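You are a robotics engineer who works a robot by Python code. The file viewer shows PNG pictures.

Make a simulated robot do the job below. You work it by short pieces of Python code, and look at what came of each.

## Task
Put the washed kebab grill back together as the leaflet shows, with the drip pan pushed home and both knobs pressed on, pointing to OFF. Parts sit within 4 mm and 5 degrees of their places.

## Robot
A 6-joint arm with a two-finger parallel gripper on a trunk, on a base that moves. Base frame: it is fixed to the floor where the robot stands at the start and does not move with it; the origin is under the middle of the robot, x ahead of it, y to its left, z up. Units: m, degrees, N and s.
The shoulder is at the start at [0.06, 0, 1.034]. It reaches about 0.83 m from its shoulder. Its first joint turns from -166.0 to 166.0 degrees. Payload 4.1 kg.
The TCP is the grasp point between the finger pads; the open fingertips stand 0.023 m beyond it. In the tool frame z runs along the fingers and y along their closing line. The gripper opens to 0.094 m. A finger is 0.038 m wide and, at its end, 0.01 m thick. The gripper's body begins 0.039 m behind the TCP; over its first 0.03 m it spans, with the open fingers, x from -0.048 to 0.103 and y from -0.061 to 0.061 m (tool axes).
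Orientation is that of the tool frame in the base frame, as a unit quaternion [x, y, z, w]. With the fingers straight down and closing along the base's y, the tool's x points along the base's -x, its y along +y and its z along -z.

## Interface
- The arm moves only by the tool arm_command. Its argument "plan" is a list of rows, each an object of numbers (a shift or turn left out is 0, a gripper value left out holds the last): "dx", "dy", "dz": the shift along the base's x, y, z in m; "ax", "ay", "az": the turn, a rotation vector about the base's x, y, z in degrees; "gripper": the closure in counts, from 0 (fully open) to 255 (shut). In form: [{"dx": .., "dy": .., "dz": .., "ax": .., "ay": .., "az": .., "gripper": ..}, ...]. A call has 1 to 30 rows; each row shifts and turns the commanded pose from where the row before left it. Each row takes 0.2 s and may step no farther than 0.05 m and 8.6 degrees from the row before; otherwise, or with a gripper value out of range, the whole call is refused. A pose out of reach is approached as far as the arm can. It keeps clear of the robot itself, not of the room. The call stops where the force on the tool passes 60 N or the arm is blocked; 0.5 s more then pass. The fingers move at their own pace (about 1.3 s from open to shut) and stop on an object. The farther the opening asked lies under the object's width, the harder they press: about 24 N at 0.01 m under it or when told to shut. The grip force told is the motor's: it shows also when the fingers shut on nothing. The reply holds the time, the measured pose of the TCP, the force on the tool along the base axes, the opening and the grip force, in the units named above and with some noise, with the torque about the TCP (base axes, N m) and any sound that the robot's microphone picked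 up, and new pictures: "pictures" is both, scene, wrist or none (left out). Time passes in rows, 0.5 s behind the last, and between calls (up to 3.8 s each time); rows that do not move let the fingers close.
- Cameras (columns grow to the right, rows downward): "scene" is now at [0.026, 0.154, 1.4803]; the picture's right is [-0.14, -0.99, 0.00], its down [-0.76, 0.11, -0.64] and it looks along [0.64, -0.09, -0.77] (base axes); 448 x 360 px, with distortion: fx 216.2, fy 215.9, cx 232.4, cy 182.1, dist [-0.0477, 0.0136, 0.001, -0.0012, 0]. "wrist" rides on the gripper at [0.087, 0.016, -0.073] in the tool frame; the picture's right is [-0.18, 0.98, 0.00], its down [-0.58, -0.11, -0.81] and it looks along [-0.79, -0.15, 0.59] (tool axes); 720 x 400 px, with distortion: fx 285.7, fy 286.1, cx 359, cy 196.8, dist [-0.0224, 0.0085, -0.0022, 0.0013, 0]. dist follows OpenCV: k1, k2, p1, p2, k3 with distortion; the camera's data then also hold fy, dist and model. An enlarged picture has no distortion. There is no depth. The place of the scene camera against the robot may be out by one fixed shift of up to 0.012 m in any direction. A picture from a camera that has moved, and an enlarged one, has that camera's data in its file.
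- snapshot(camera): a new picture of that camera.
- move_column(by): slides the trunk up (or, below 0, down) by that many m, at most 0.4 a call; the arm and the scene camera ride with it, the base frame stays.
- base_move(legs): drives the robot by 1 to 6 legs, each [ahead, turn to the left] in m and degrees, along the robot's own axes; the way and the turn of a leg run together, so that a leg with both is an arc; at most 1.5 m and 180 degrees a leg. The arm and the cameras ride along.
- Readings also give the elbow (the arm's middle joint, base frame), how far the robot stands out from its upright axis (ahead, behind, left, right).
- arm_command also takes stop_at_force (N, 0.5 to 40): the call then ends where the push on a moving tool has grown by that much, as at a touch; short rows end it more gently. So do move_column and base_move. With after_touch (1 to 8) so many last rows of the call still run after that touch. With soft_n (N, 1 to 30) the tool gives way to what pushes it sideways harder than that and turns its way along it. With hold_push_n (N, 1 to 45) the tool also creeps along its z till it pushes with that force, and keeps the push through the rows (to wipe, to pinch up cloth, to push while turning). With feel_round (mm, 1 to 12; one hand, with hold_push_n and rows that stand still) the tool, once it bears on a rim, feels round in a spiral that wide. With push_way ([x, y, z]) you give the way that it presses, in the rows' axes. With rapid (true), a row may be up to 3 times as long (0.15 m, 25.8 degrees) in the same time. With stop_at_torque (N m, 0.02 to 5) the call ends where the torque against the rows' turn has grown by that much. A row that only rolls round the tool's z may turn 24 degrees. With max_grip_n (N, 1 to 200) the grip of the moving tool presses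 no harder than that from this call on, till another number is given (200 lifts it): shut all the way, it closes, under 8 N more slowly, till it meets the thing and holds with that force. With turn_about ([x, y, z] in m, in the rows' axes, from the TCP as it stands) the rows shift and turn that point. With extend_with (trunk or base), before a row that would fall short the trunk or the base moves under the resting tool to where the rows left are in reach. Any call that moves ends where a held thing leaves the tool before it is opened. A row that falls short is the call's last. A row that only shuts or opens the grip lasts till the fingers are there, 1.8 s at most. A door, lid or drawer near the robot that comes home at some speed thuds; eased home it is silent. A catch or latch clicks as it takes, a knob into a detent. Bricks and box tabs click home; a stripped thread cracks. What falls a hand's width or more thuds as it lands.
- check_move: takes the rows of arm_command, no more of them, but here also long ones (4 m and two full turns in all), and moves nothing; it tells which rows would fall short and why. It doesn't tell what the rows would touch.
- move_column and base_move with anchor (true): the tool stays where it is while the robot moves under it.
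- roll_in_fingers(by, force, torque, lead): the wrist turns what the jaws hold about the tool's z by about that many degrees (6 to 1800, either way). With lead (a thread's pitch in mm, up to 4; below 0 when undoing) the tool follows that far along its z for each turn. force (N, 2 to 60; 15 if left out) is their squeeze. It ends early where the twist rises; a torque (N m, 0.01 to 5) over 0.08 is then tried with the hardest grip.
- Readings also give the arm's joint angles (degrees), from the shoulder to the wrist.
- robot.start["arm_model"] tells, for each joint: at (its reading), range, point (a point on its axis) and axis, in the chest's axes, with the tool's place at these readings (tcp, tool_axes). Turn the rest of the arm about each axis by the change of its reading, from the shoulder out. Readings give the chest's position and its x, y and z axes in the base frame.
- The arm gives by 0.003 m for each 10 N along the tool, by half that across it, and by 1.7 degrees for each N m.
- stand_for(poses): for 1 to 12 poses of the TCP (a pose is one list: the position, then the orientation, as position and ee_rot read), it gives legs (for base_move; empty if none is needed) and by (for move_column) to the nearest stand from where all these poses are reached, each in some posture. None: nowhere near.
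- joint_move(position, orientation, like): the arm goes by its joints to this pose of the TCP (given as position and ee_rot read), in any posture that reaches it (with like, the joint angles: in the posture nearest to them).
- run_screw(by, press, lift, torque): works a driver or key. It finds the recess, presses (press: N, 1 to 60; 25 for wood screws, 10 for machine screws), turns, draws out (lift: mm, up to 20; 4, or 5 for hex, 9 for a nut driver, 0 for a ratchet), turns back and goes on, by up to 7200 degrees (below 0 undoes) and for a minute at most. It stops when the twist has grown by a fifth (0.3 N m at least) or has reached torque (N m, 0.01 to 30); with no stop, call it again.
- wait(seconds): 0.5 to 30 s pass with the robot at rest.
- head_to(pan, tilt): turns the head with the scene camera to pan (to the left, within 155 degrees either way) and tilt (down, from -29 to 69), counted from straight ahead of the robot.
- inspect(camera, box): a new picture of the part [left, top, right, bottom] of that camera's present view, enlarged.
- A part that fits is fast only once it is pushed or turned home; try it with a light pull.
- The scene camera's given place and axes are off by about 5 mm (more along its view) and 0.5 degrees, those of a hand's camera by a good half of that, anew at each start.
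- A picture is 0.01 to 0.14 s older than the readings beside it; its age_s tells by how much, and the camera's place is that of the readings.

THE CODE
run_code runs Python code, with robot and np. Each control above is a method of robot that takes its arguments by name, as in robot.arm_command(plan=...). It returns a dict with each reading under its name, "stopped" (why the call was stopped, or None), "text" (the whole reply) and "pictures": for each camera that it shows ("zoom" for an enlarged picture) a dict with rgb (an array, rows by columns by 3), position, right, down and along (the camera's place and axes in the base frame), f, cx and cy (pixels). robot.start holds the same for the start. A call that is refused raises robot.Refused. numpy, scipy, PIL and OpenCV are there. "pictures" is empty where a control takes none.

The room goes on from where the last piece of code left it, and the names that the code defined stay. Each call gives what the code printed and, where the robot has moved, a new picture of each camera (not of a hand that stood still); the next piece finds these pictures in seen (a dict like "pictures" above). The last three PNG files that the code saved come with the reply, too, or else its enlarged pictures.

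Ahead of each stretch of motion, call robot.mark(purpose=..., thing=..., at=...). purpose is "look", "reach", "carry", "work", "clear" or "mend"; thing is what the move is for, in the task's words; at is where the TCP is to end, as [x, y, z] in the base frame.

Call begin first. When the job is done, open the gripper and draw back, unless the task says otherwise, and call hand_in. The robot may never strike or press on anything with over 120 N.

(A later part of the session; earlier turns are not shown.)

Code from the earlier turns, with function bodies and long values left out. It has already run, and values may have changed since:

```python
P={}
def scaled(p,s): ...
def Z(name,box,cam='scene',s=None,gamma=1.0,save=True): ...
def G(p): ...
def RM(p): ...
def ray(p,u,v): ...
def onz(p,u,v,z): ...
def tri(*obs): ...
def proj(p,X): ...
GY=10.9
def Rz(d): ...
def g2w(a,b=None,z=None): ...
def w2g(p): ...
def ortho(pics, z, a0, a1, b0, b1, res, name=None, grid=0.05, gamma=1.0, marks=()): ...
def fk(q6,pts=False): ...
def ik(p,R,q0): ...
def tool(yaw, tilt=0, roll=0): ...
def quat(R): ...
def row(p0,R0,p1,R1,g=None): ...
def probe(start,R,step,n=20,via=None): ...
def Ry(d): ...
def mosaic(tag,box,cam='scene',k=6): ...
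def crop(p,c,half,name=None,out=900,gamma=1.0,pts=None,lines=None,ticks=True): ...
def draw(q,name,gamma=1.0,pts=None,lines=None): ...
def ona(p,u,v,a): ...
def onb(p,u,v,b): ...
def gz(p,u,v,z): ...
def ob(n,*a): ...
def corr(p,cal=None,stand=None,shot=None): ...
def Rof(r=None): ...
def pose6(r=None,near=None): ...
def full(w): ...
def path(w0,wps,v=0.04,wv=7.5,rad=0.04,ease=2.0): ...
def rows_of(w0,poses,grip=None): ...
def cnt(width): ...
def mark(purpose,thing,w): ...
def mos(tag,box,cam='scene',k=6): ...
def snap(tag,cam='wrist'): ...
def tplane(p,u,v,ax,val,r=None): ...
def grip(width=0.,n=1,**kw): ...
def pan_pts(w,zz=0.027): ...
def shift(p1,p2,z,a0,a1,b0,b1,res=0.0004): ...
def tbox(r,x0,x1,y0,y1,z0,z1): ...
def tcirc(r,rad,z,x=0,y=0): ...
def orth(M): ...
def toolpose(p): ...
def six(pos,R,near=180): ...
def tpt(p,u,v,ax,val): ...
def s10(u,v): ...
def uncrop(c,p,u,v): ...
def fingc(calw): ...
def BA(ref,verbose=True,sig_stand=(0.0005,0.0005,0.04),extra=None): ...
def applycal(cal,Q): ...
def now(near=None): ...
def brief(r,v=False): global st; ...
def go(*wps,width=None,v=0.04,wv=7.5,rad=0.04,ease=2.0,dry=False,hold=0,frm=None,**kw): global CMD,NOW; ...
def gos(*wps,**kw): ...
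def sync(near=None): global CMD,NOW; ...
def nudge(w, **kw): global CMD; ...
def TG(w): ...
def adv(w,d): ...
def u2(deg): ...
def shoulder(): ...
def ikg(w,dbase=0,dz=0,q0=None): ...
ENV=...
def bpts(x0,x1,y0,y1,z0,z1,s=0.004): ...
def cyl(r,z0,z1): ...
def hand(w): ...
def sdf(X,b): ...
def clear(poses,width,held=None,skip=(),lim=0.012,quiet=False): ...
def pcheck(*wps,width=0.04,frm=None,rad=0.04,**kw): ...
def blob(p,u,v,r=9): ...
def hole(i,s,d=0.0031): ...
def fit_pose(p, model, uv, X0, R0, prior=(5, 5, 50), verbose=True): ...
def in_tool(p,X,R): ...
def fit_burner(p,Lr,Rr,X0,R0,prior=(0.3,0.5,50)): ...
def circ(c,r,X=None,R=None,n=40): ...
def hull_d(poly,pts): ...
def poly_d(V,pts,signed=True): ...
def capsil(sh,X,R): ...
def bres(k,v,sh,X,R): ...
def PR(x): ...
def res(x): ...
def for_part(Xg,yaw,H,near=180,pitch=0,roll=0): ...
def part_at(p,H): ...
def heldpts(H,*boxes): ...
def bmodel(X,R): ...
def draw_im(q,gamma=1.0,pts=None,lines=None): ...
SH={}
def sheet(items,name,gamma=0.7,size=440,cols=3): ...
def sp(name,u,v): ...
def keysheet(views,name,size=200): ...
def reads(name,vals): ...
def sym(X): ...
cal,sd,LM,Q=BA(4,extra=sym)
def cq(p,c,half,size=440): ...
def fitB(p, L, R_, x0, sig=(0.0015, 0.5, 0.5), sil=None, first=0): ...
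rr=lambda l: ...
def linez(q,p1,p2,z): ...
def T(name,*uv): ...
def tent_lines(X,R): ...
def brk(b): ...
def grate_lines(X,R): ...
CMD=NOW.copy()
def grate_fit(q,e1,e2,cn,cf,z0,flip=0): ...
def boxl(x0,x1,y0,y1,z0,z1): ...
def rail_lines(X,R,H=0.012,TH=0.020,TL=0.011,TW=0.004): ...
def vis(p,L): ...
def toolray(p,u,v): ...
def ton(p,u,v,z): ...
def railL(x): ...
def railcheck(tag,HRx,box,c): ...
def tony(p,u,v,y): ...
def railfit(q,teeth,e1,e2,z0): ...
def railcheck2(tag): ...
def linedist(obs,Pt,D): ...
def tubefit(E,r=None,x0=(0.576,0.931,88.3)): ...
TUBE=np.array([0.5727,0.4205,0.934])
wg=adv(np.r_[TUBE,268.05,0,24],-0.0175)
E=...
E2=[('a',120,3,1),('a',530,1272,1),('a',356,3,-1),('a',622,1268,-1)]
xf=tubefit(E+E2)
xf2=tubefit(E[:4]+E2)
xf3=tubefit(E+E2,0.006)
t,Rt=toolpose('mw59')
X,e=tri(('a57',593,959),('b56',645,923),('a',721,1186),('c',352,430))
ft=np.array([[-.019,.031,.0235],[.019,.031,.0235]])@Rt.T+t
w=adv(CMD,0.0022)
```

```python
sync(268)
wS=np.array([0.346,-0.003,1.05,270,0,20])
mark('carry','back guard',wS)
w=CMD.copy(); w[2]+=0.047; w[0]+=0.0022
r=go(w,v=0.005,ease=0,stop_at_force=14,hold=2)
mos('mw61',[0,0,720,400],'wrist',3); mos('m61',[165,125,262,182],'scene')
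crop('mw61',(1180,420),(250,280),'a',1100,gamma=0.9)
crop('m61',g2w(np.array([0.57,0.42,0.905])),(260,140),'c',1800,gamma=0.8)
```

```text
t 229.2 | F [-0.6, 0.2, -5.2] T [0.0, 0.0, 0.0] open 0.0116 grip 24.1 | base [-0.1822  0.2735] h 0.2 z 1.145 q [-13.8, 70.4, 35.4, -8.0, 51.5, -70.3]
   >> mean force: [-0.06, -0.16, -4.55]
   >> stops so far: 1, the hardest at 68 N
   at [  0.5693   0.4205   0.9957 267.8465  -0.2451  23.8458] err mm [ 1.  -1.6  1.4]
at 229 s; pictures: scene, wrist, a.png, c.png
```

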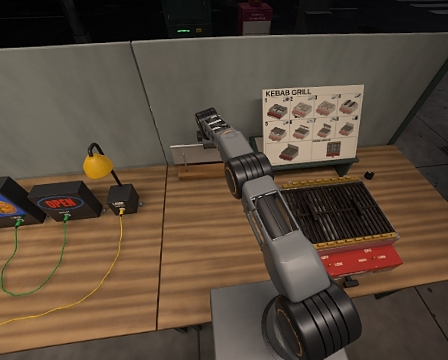

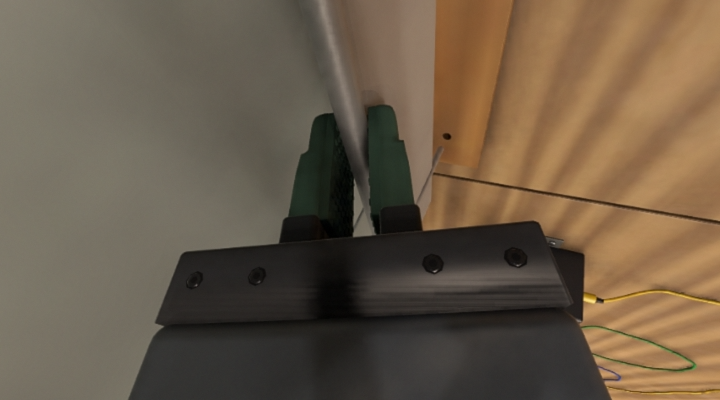

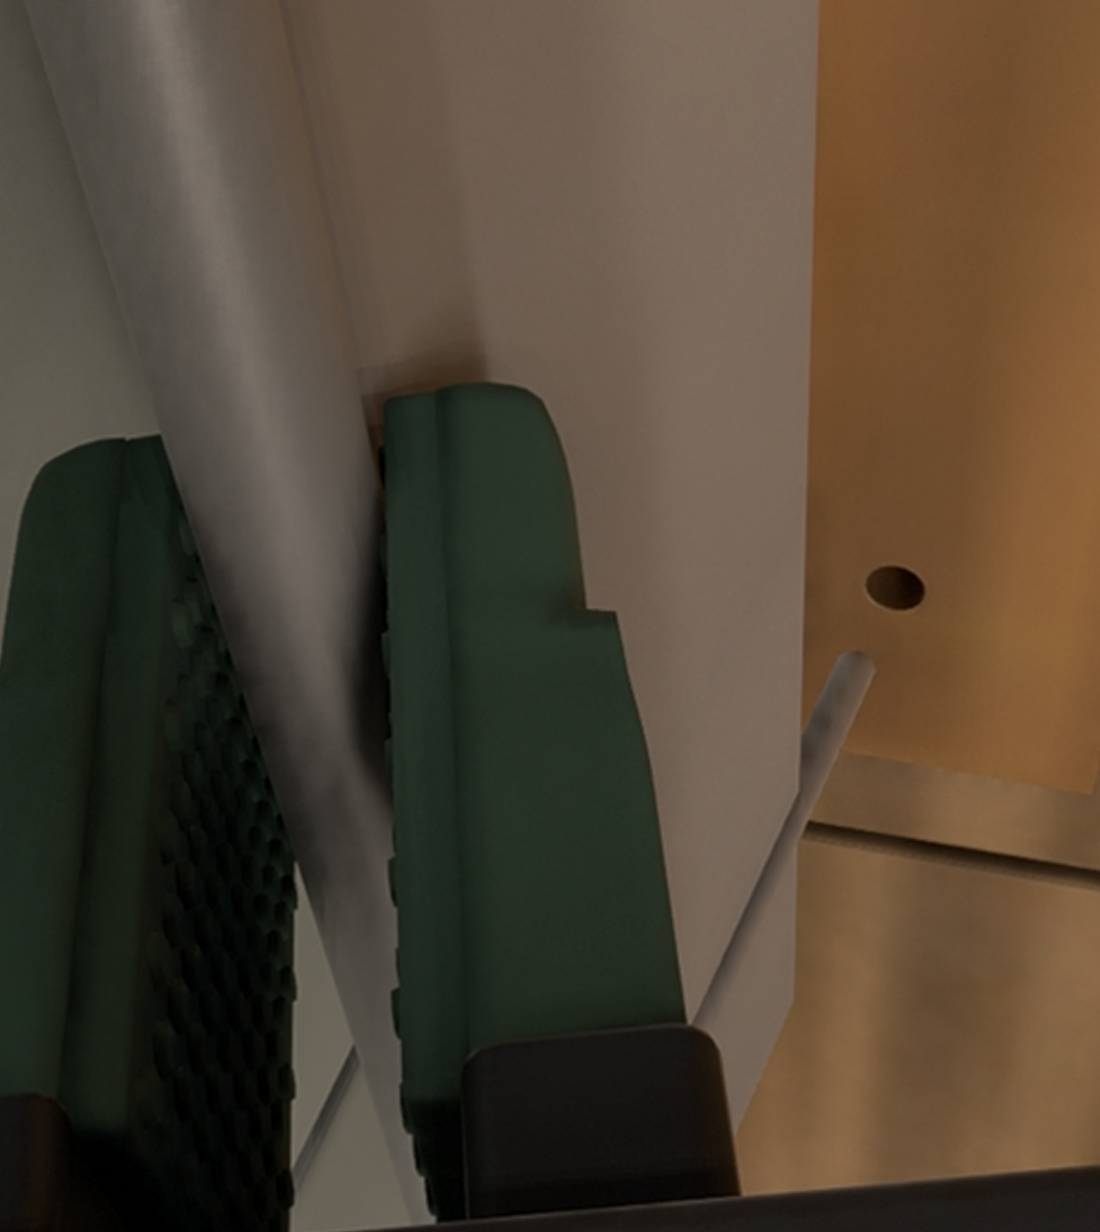

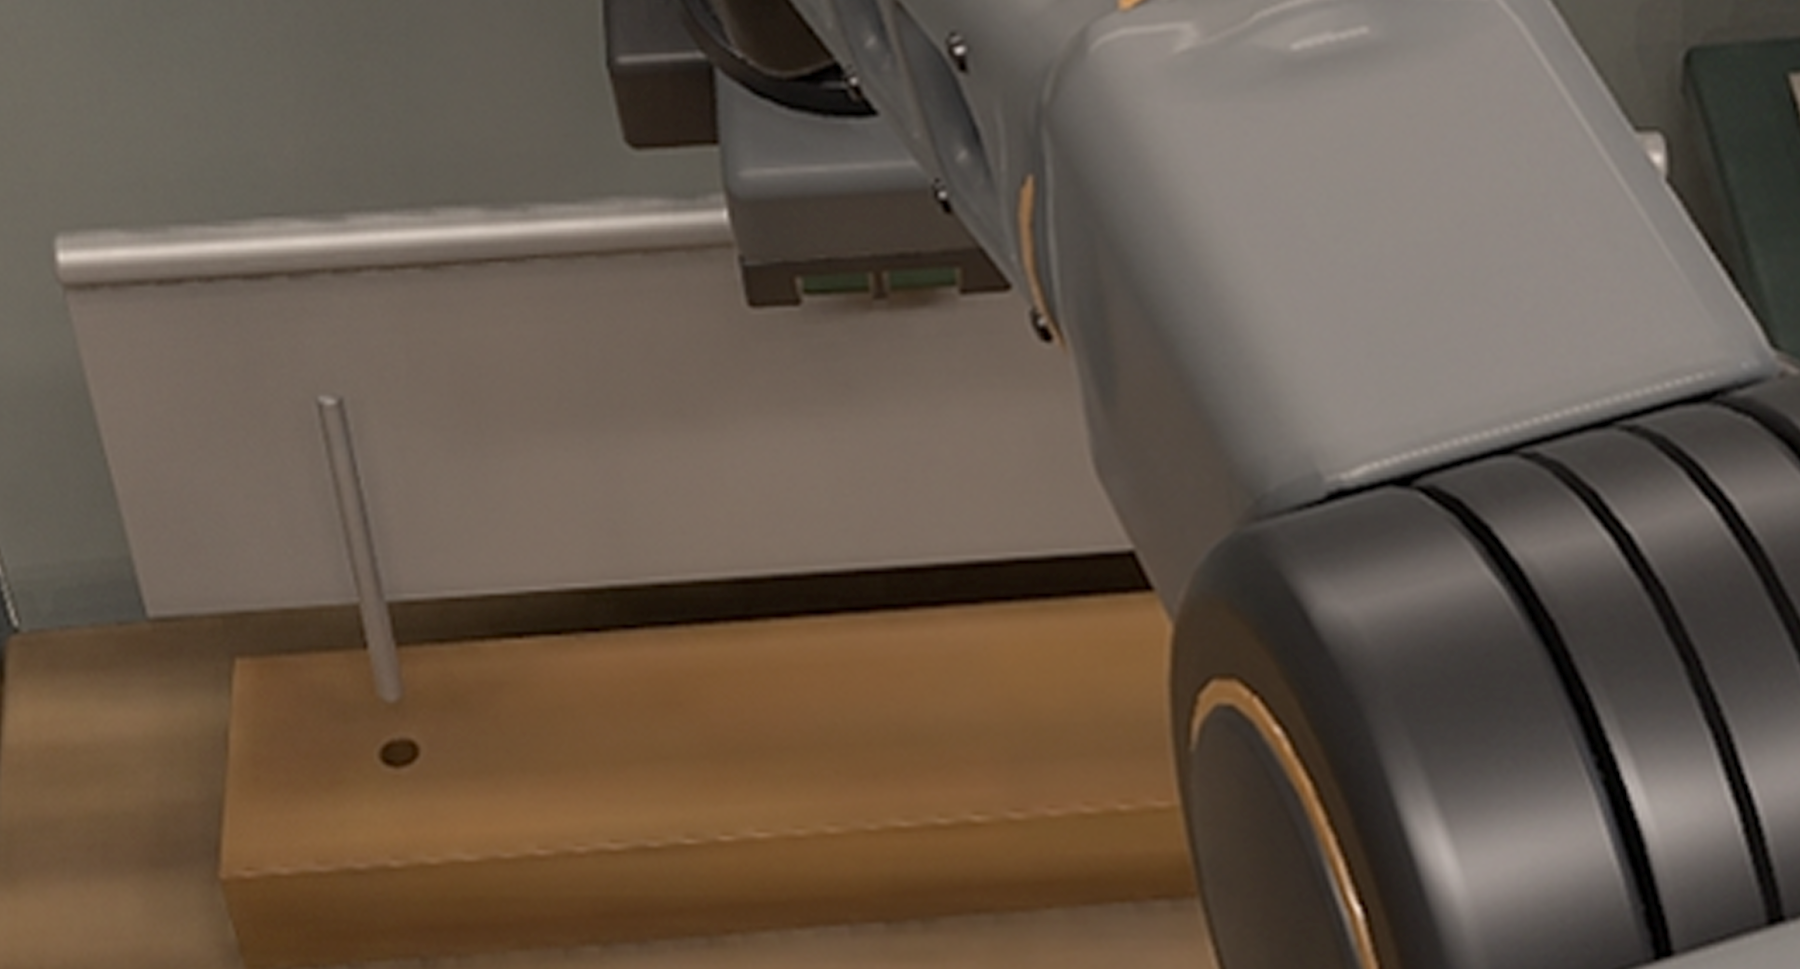

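```python
t,Rt=toolpose('mw61')
res={}
for n,obs in dict(tip=[('a',857,664),('c',390,695)],hole=[('a',895,588),('c',399,752)],corner=[('a',794,1000),('c',148,617)]).items():
    X,e=tri(*obs); res[n]=X; print(n,w2g(X),(e*1000).round(1),((X-t)@Rt*1000).round(1))
print('tube ends',ona('c',57,258,0.583),ona('c',1667,155,0.5715))
print('plate bottom',linez('a',(819,3),(794,1000),w2g(res['corner'])[2]),linez('c',(148,617),(1135,550),w2g(res['corner'])[2]))
print('rodtop',ona('c',330,401,0.578))
for k in ('m50','m56','m57'):
    pass
sheet([(k,LM[n],22,[LM[n]],None) for k in ('m41','m50','m3','m10') for n in ('sockL','sockR')],'d',cols=4)
```

```text
tip [0.5735 0.5416 0.8521] [1.2 1.2] [-120.5   58.6  131.7]
hole [0.5723 0.5423 0.8342] [1.2 1.2] [-121.2   66.9  147.5]
corner [0.5761 0.5905 0.8815] [1. 1.] [-169.7   46.   105.3]
tube ends [0.583  0.5897 0.9794] [0.5715 0.2503 0.9788]
plate bottom (array([0.5706, 0.4269, 0.8815]), array([0.577 , 0.5919, 0.8815]), -2.2) (array([0.5748, 0.59  , 0.8815]), array([0.5662, 0.3684, 0.8815]), -2.22)
rodtop [0.578  0.5403 0.9377]
at 229 s; pictures: d.png
```

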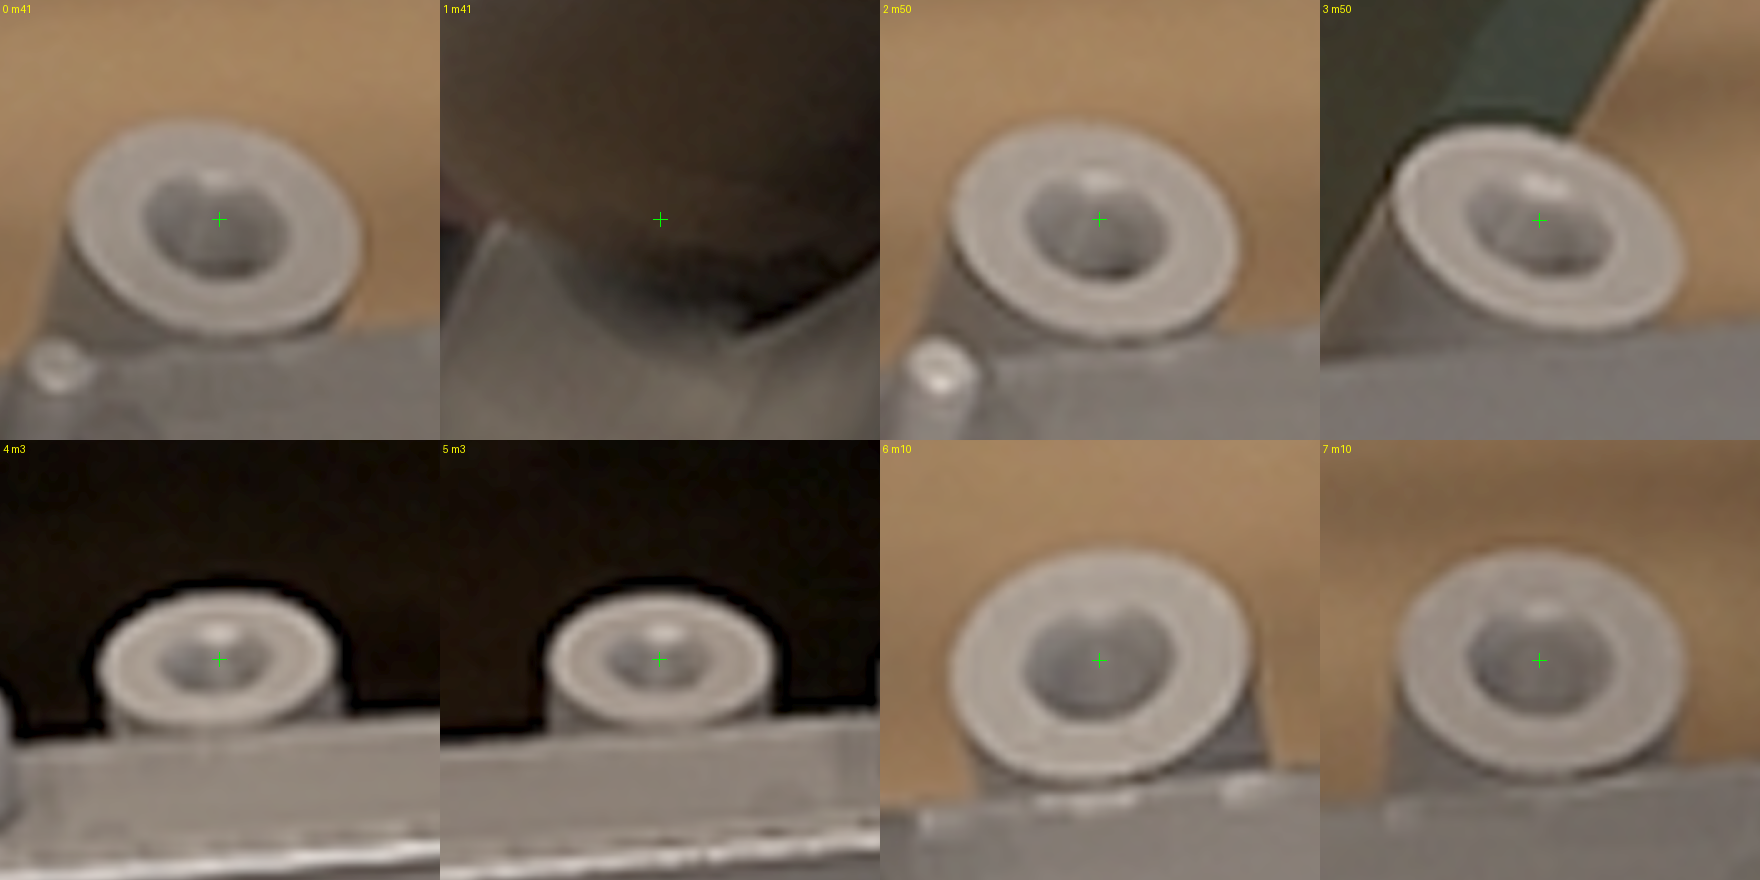

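```python
def guardH(q,tip,L=0.1295,tube=np.array([0,-0.0005,0.0175])):
    o,d=toolray(q,*tip)
    from scipy.optimize import brentq
    s=brentq(lambda s:np.linalg.norm((o+s*d-tube)[1:])-L,0.2,0.4); X=o+s*d
    dn=np.r_[0,(X-tube)[1:]]/L; yg=np.array([-1.,0,0]); zg=-dn; xg=np.cross(yg,zg)
    print('tip in tool',(X*1000).round(1),'angle',np.degrees(np.arctan2(dn[1],dn[2])))
    return X-0.12*yg,np.c_[xg,yg,zg]
HU=guardH('a',(857,664))
GUARD=[(-.003,.003,-.123,-.117,0,.03),(-.003,.003,.117,.123,0,.03),(-.001,.001,-.17,.17,.03,.13),(-.006,.006,-.17,.17,.124,.136)]
print(part_at('mw61',HU))
ENV.pop('guard',None)
wS=for_part((0.35345,-0.00275,0.9329),-0.12,HU,near=270); print(wS,ikg(wS))
sync(268)
w1=np.array([0.50,0.425,1.055,268.5,0,25.5]); w2=np.array([0.365,0.42,1.115,269.5,0,wS[5]]); w3=wS.copy(); w3[2]+=0.042; w3[1]+=0.01; w3[0]+=0.003; w4=wS.copy(); w4[2]+=0.010
wps=[w1,w2,w3,w4]
c=pcheck(*wps,width=0.012,held=heldpts(HU,*GUARD),rad=0.05,lim=0.03)
ok=go(*wps,dry=True,rad=0.05,v=0.03)
```

```text
tip in tool [-123.   58.  133.] angle 26.86482694961718
[ 0.5701  0.4241  0.8506 -2.1405  3.019   0.2454]
[  0.3451  -0.0057   1.0778 269.88    -0.      26.8648] (array([  35.352 ,   28.5816,   96.8997,   27.0011,   35.0506, -144.7948]), np.float64(2.692516384669317e-13))
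clearance mm: [('held', 'railK', np.float64(8.2), [0.345, -0.006, 1.088]), ('held', 'sockL', np.float64(9.9), [0.345, -0.006, 1.088]), ('held', 'sockR', np.float64(9.9), [0.345, -0.006, 1.088]), ('held', 'backwall', np.float64(11.7), [0.345, -0.006, 1.088]), ('held', 'pinBL', np.float64(19.6), [0.346, -0.003, 1.095]), ('held', 'pinBR', np.float64(21.2), [0.345, -0.006, 1.088]), ('held', 'holder', np.float64(25.1), [0.563, 0.421, 1.001])]
25 rows; every row is in reach
at 229 s; pictures: scene, wrist
```

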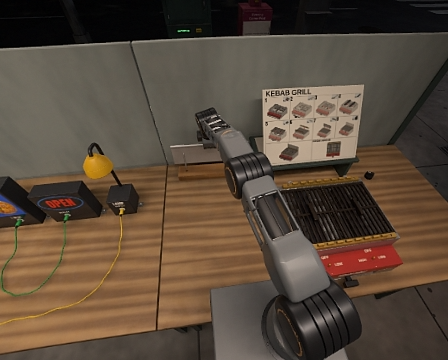

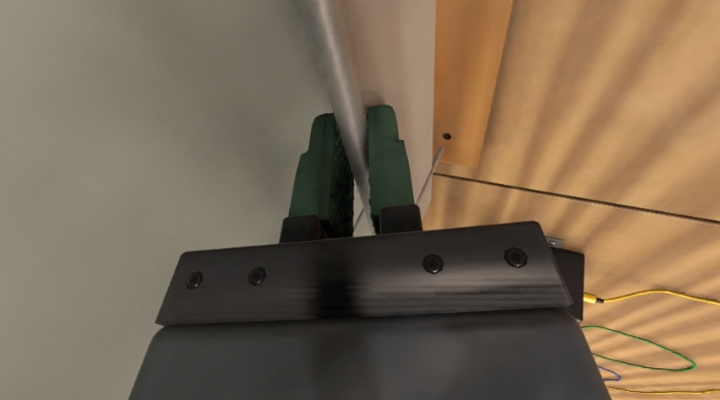

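```python
mark('carry','back guard',wS)
r=go(*wps,rad=0.05,v=0.03,ease=2.5,hold=3)
def guardcheck(tag):
    mos('mw'+tag,[330,60,520,230],'wrist',4); mos('m'+tag,[262,140,385,205],'scene')
    x=part_at('mw'+tag,HU); print(x)
    crop('mw'+tag,proj('mw'+tag,g2w(np.array([0.3537,0.1171,0.94]))),(130,130),'a',1000,gamma=0.8,pts=[LM['sockL'],LM['pinBL']])
    crop('m'+tag,g2w(np.array([0.353,0.0,0.97])),(300,150),'c',1800,gamma=0.7,pts=[LM['sockL'],LM['sockR']])
    return x
x=guardcheck('62')
```

```text
t 234.9 | F [0.9, 0.2, -5.1] T [-0.03, 0.0, -0.02] open 0.0116 grip 24.6 | base [-0.1822  0.2735] h 0.2 z 1.145 q [35.4, 27.5, 96.3, 26.1, 36.5, -143.8]
   >> mean force: [0.25, -0.25, -4.71]
   >> stops so far: 1, the hardest at 68 N
   at [  0.3434  -0.0055   1.0873 269.9925   0.0447  26.8453] err mm [-1.7  0.2 -0.5]
[ 0.3517 -0.0026  0.9424 -0.0075  0.0195 -0.0447]
at 235 s; pictures: scene, wrist, a.png, c.png
```

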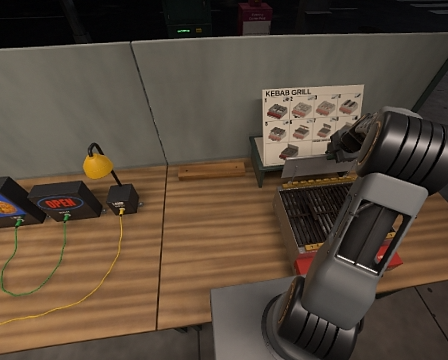

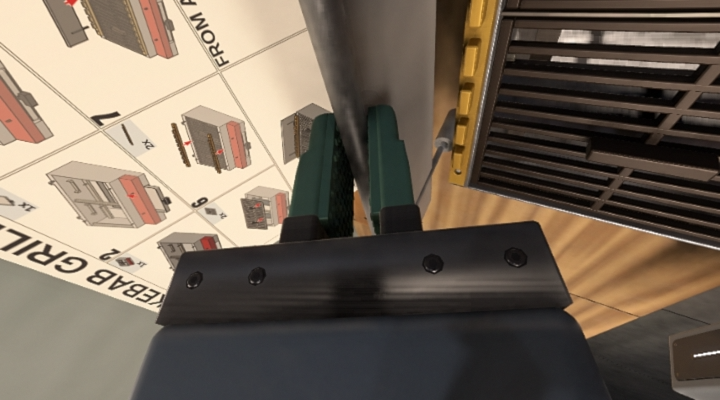

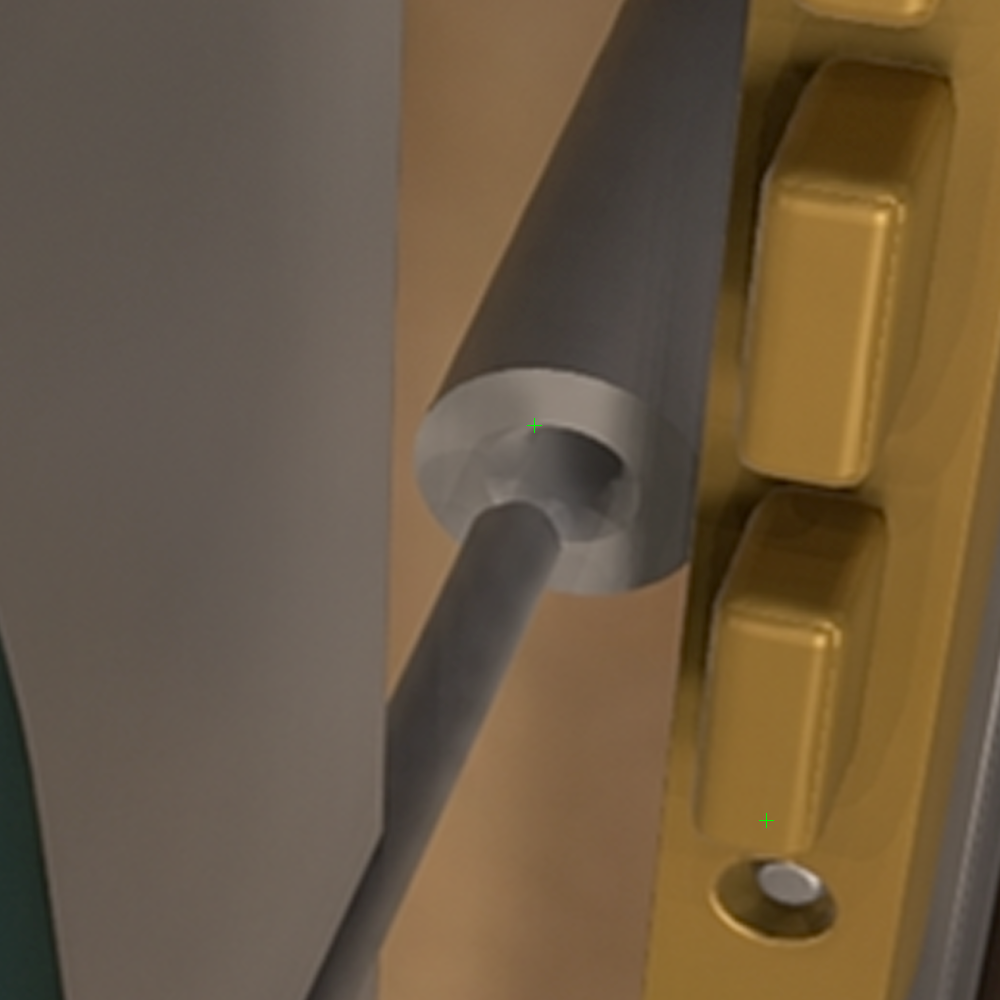

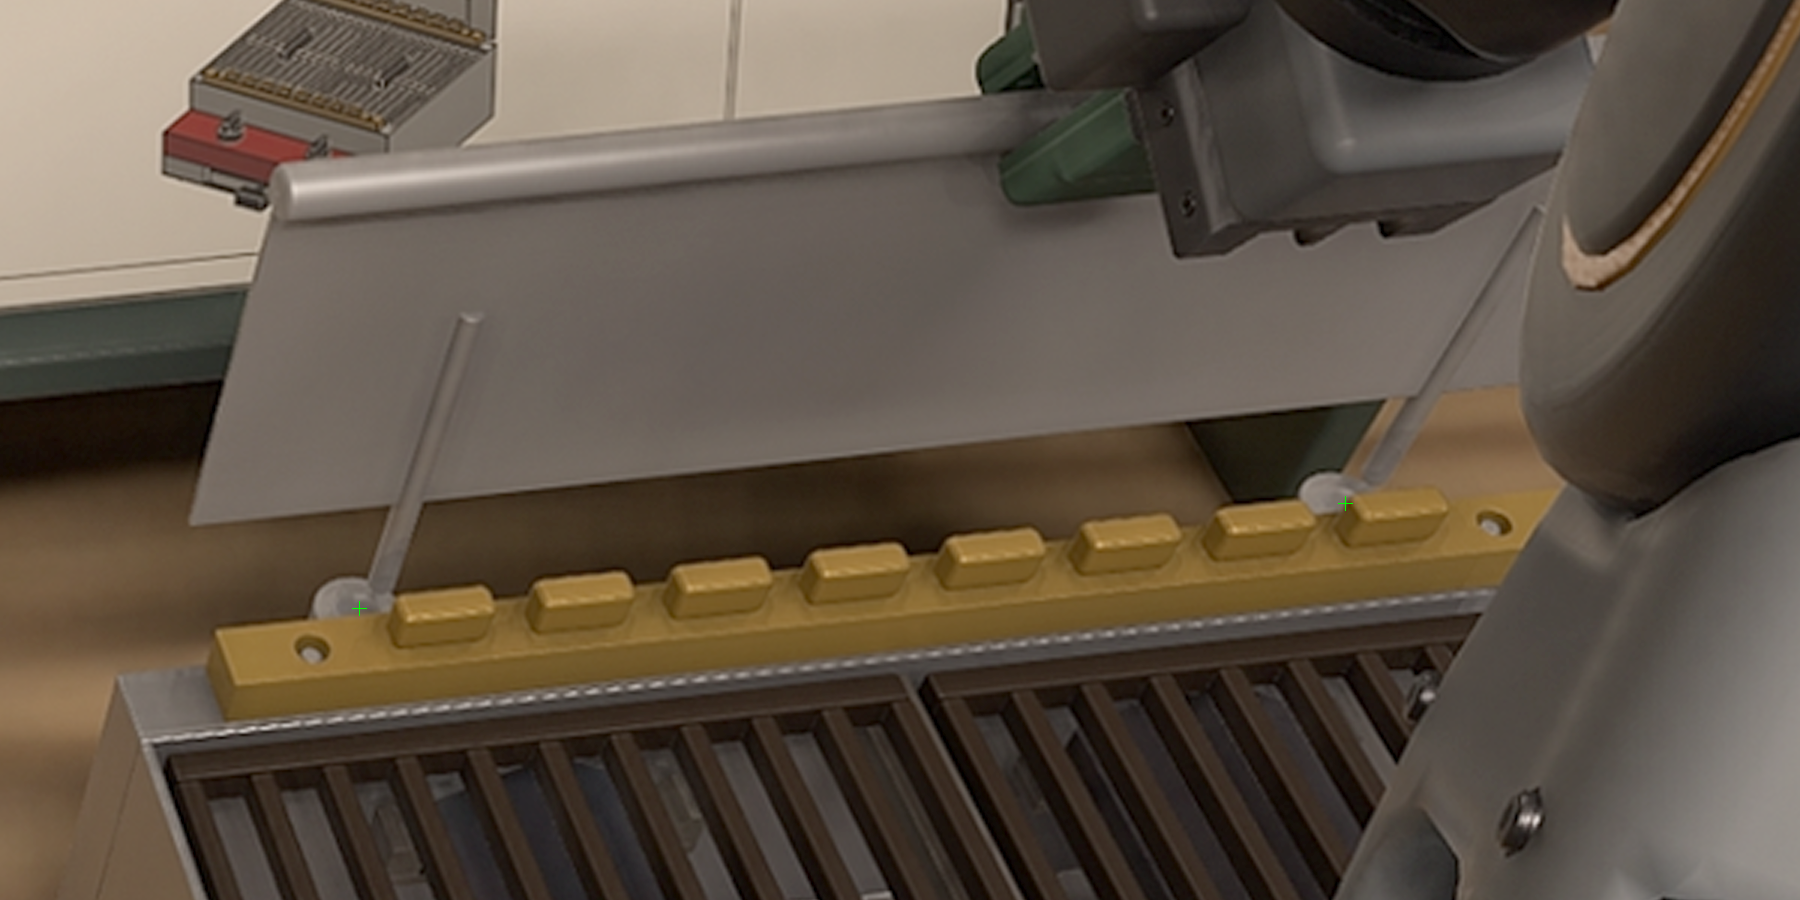

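```python
sheet([(k,LM[n]+[0,0,0.005],22,None,None) for k in ('m62','m57') for n in ('sockL','sockR')],'d',cols=2,size=660)
```

```text
at 235 s; pictures: d.png
```

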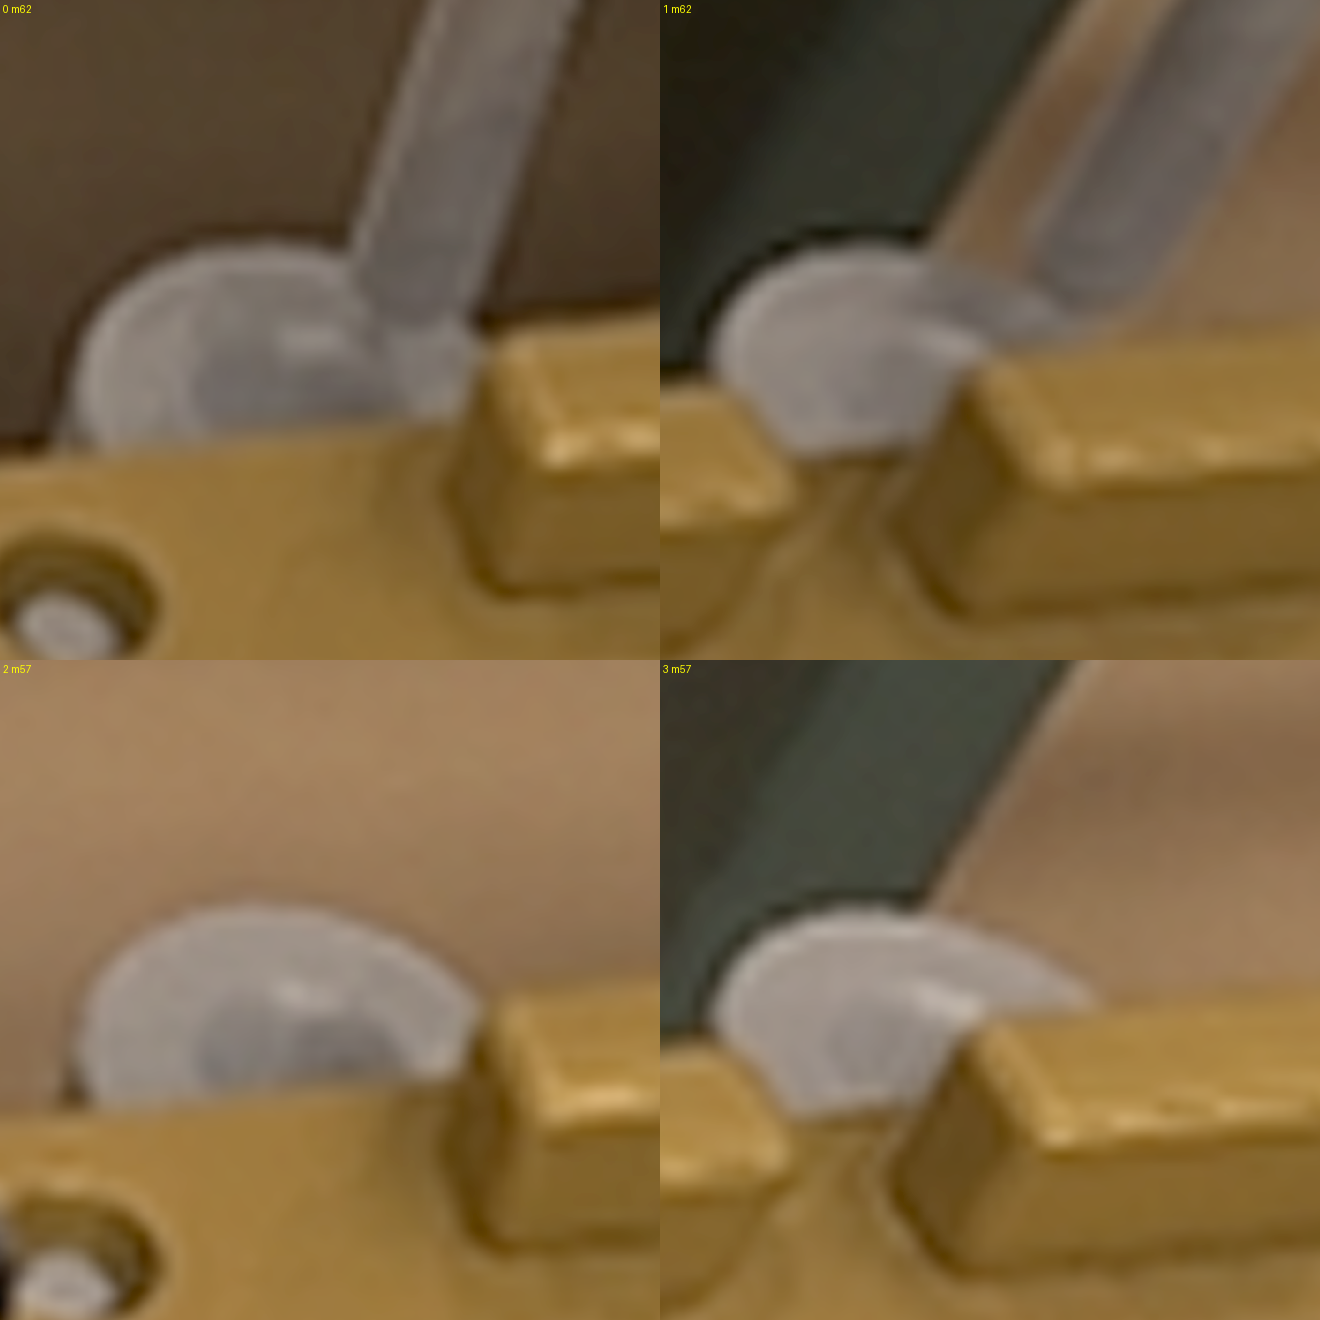

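```python
def ellc(p,c,r,left,top):
    # pixel centre of a level ring of radius r whose leftmost / topmost pixels are given
    uv=proj(p,circ(c,r,n=200)); c0=proj(p,g2w(np.array(c)))
    return c0+np.array([left-uv[:,0].min(),top-uv[:,1].min()])
def rel_ray(p,uv,uvs,S):
    o,d=ray(p,*uv); o2,d2=ray(p,*uvs); s=(S[2]-o2[2])/d2[2]; return o+(S-(o2+s*d2)),d
def tri_rays(rs):
    A=np.zeros((3,3));b=np.zeros(3)
    for o,d in rs: M=np.eye(3)-np.outer(d,d);A+=M;b+=M@o
    X=np.linalg.solve(A,b); return X,np.array([np.linalg.norm(np.cross(X-o,d)) for o,d in rs])
def tips(wtip,wsock,lt,lsock,rt,rsock):
    qL,qR=SH['d'][2][0][0],SH['d'][2][1][0]; SL,SR=LM['sockL'],LM['sockR']
    cL=ellc(qL,w2g(SL),0.01,*lsock); cR=ellc(qR,w2g(SR),0.01,rsock[0]-660,rsock[1]); print(cL,cR)
    X,e=tri_rays([rel_ray('a',wtip,wsock,SL),rel_ray(qL,lt,cL,SL)]); dL=w2g(X)-w2g(SL); print('left tip - socket mm',(dL*1000).round(1),e*1000)
    o,d=rel_ray(qR,(rt[0]-660,rt[1]),cR,SR); o=w2g(o); d=d@Rz(GY); Y=o+d*(w2g(X)[1]-0.2397-o[1])/d[1]; print('right by spacing',((Y-w2g(SR))*1000).round(1))
    Y=o+d*(X[2]-o[2])/d[2]; print('right by level',((Y-w2g(SR))*1000).round(1))
tips((517,533),(559,481),(412,293),(77,242),(1092,265),(714,243))
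z=0.9329+0.0065+0.03
print('plate bottom',linez('c',(191,525),(1518,386),z),'rail',linez('c',(228,720),(1490,583),0.9325),'rim',linez('c',(160,739),(1480,595),0.9325))
print('wrist plate',linez('a',(403,3),(384,700),z),'rail back edge',linez('a',(749,3),(646,997),0.9453))
print('rod',ona('c',470,319,0.3537),ona('c',380,588,0.3537))
```

```text
[298.4777 409.0798] [278.1633 402.0346]
left tip - socket mm [-0.  -3.4  8.3] [0.365 0.365]
right by spacing [-0.3 -3.3  9.5]
right by level [ 0.6 -4.2  8.4]
plate bottom (array([0.3536, 0.1636, 0.9694]), array([ 0.353 , -0.1483,  0.9694]), -0.1) rail (array([0.3267, 0.1561, 0.9325]), array([ 0.3257, -0.1443,  0.9325]), -0.19) rim (array([0.3236, 0.1727, 0.9325]), array([ 0.3227, -0.1402,  0.9325]), -0.17)
wrist plate (array([0.3517, 0.0541, 0.9694]), array([0.3518, 0.1051, 0.9694]), -0.09) rail back edge (array([0.3401, 0.0708, 0.9453]), array([0.3401, 0.1567, 0.9453]), -0.04)
rod [0.3537 0.1139 1.0272] [0.3537 0.1137 0.9396]
at 235 s; pictures: none, as the robot has not moved
```

```python
w=CMD+np.array([0,0.0035,-0.0065,0,0,0])
r=go(w,v=0.003,ease=0,hold=2,stop_at_force=4)
x=guardcheck('63')
sheet([(k,LM[n]+[0,0,0.005],22,None,None) for k in ('m63',) for n in ('sockL','sockR')],'d',cols=2,size=660)
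```

```text
t 236.3 | F [-0.5, 0.1, -5.3] T [0.0, 0.02, -0.02] open 0.0116 grip 23.9 | base [-0.1822  0.2735] h 0.2 z 1.145 q [34.9, 27.9, 97.1, 26.6, 35.2, -144.1]
   >> mean force: [0.3, 0.22, -4.38]
   >> stops so far: 1, the hardest at 68 N
   at [  0.3442  -0.0013   1.0803 270.0062   0.0512  26.9533] err mm [-0.9  1.  -1. ]
[ 0.3527  0.0016  0.9354  0.0063 -0.0885 -0.0512]
at 236 s; pictures: scene, wrist, a.png, c.png, d.png
```

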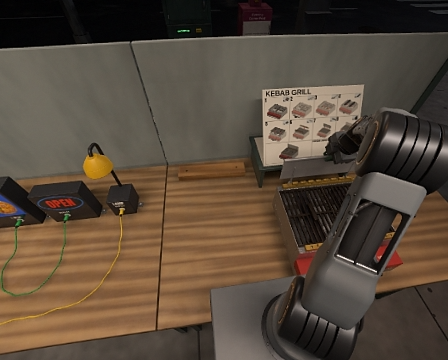

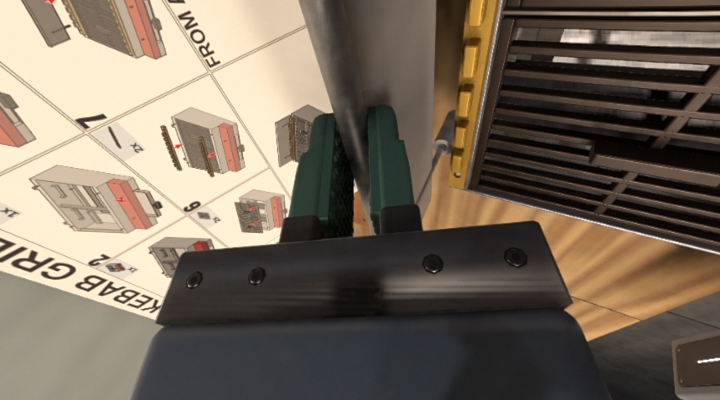

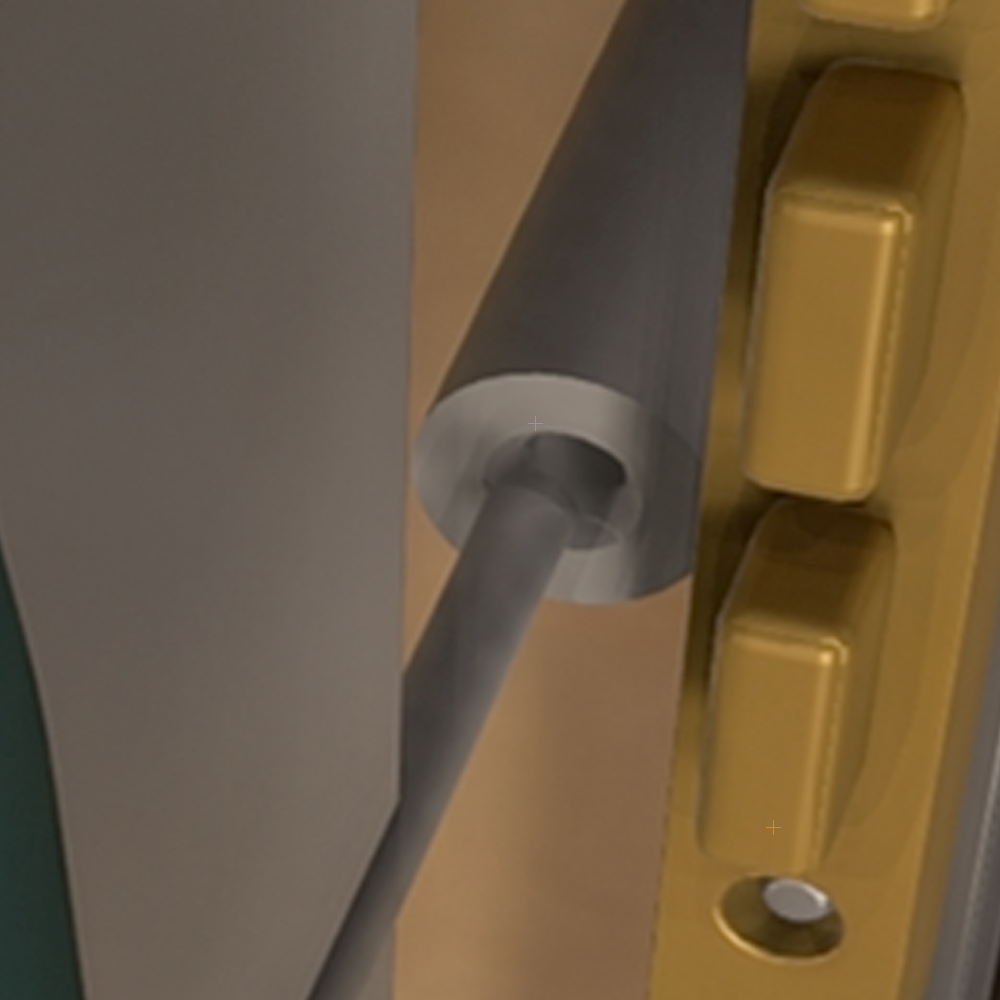

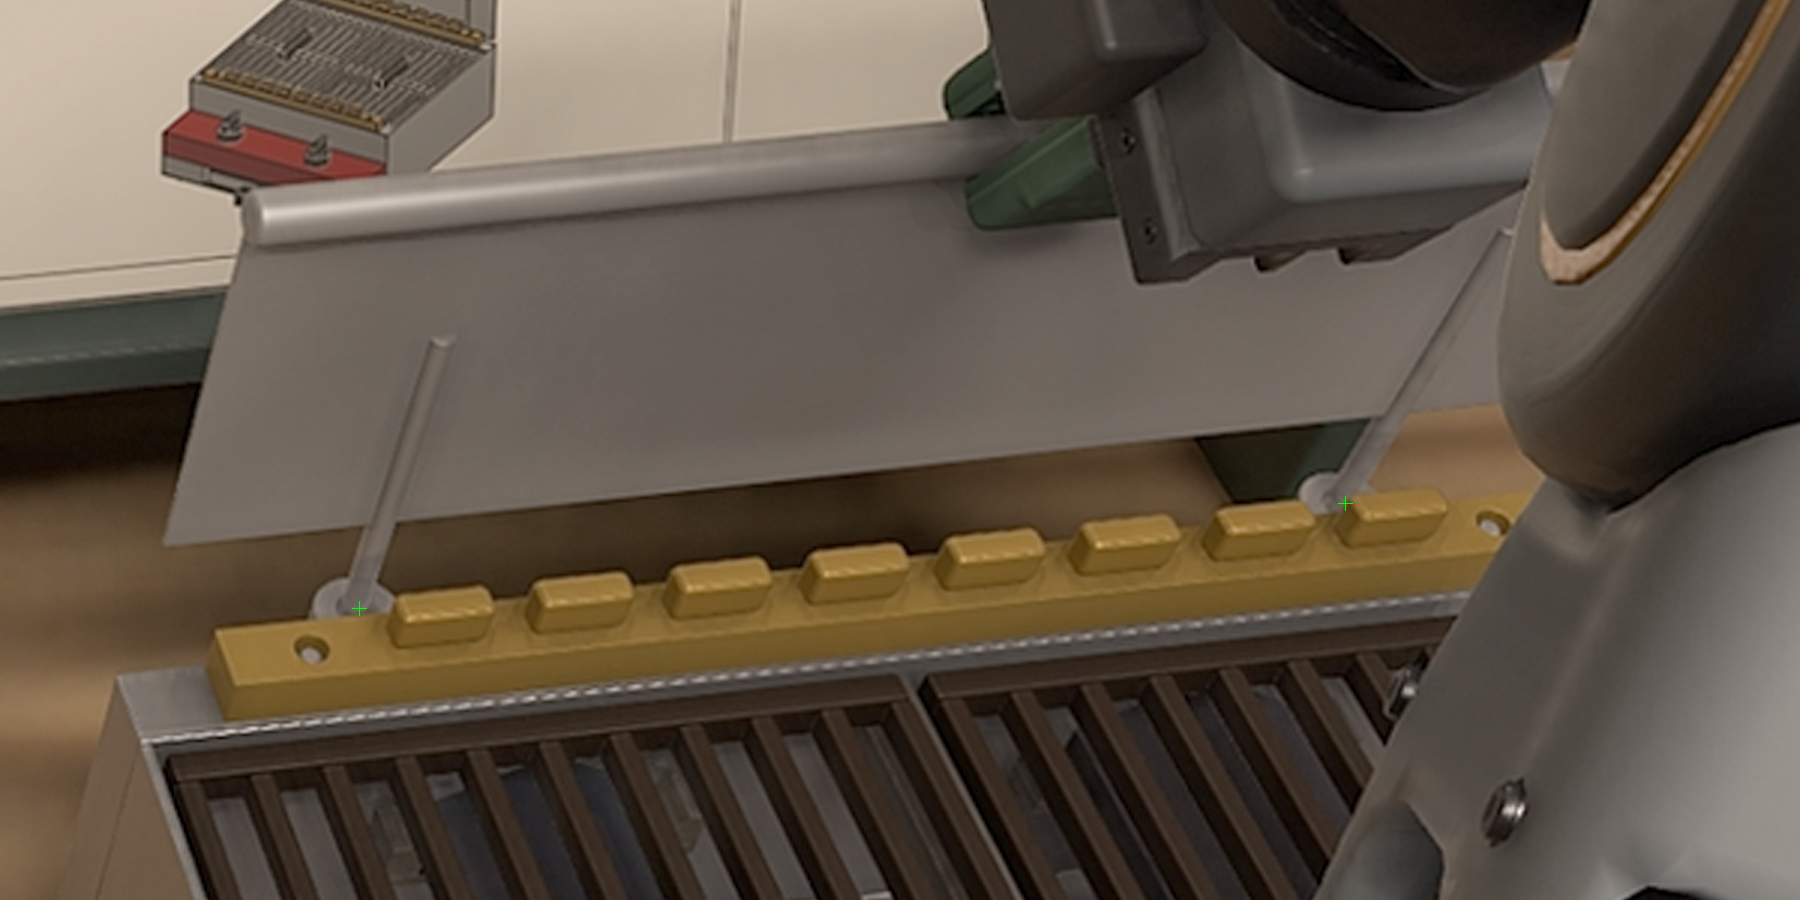

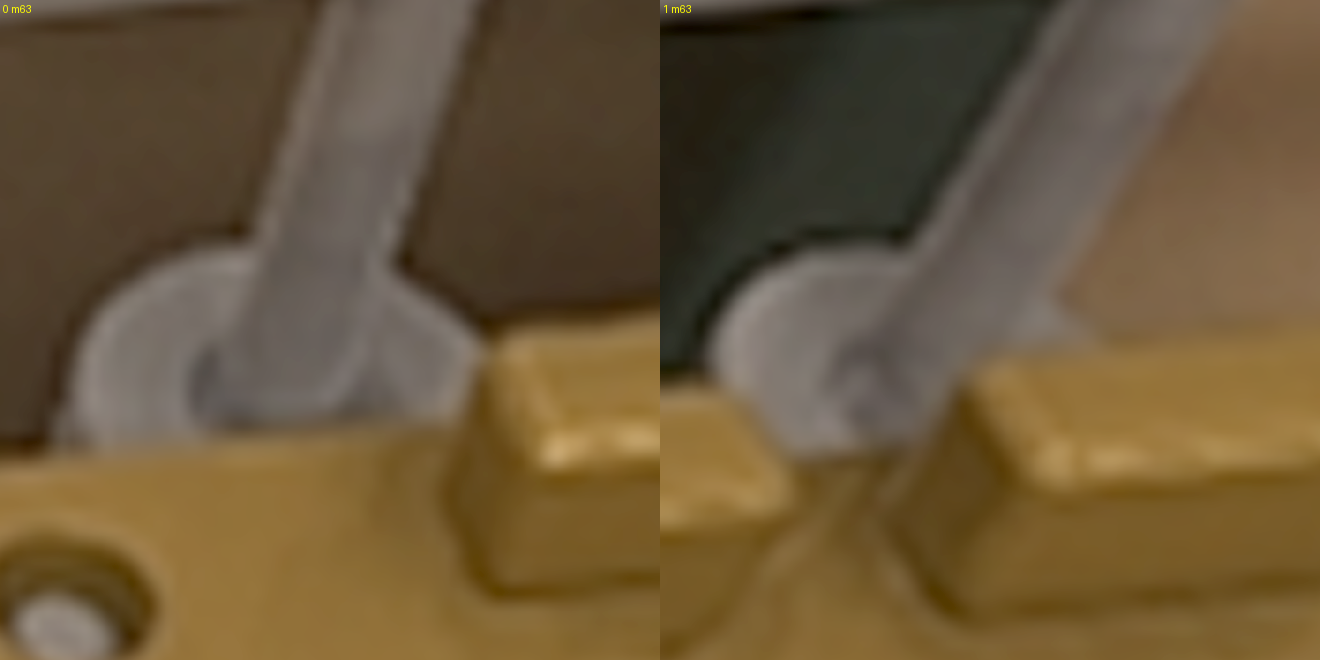

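```python
tips((532,512),(561,488),(297,368),(77,242),(935,365),(714,243))
w=CMD+np.array([-0.0005,-0.0006,-0.002,0,0,0]); w2=w.copy(); w2[2]-=0.032
r=go(w,w2,v=0.003,ease=0,rad=0.001,stop_at_force=8)
x=guardcheck('64')
```

```text
[298.4642 409.0561] [278.1514 402.0121]
left tip - socket mm [1.  0.3 2.1] [0.2168 0.2168]
right by spacing [1.  0.3 1.6]
right by level [0.5 0.9 2.2]
t 239.6 | F [-0.5, -0.6, -2.0] T [0.04, 0.03, -0.01] open 0.0116 grip 24.1 | base [-0.1822  0.2735] h 0.2 z 1.145 q [35.1, 30.8, 98.5, 29.8, 31.7, -147.9]
   >> stops so far: 1, the hardest at 68 N
   >> stopped in row 12: the force on the tool changed by as much as was asked; the commanded pose now lies on the row's line, as far along as the tool got
   at [  0.3429  -0.0023   1.0505 269.9372  -0.0296  27.0244] err mm [-1.7  0.5  3.2]
[ 0.3517  0.0008  0.9056 -0.0629 -0.1596  0.0296]
at 240 s; pictures: scene, wrist, a.png, c.png
```

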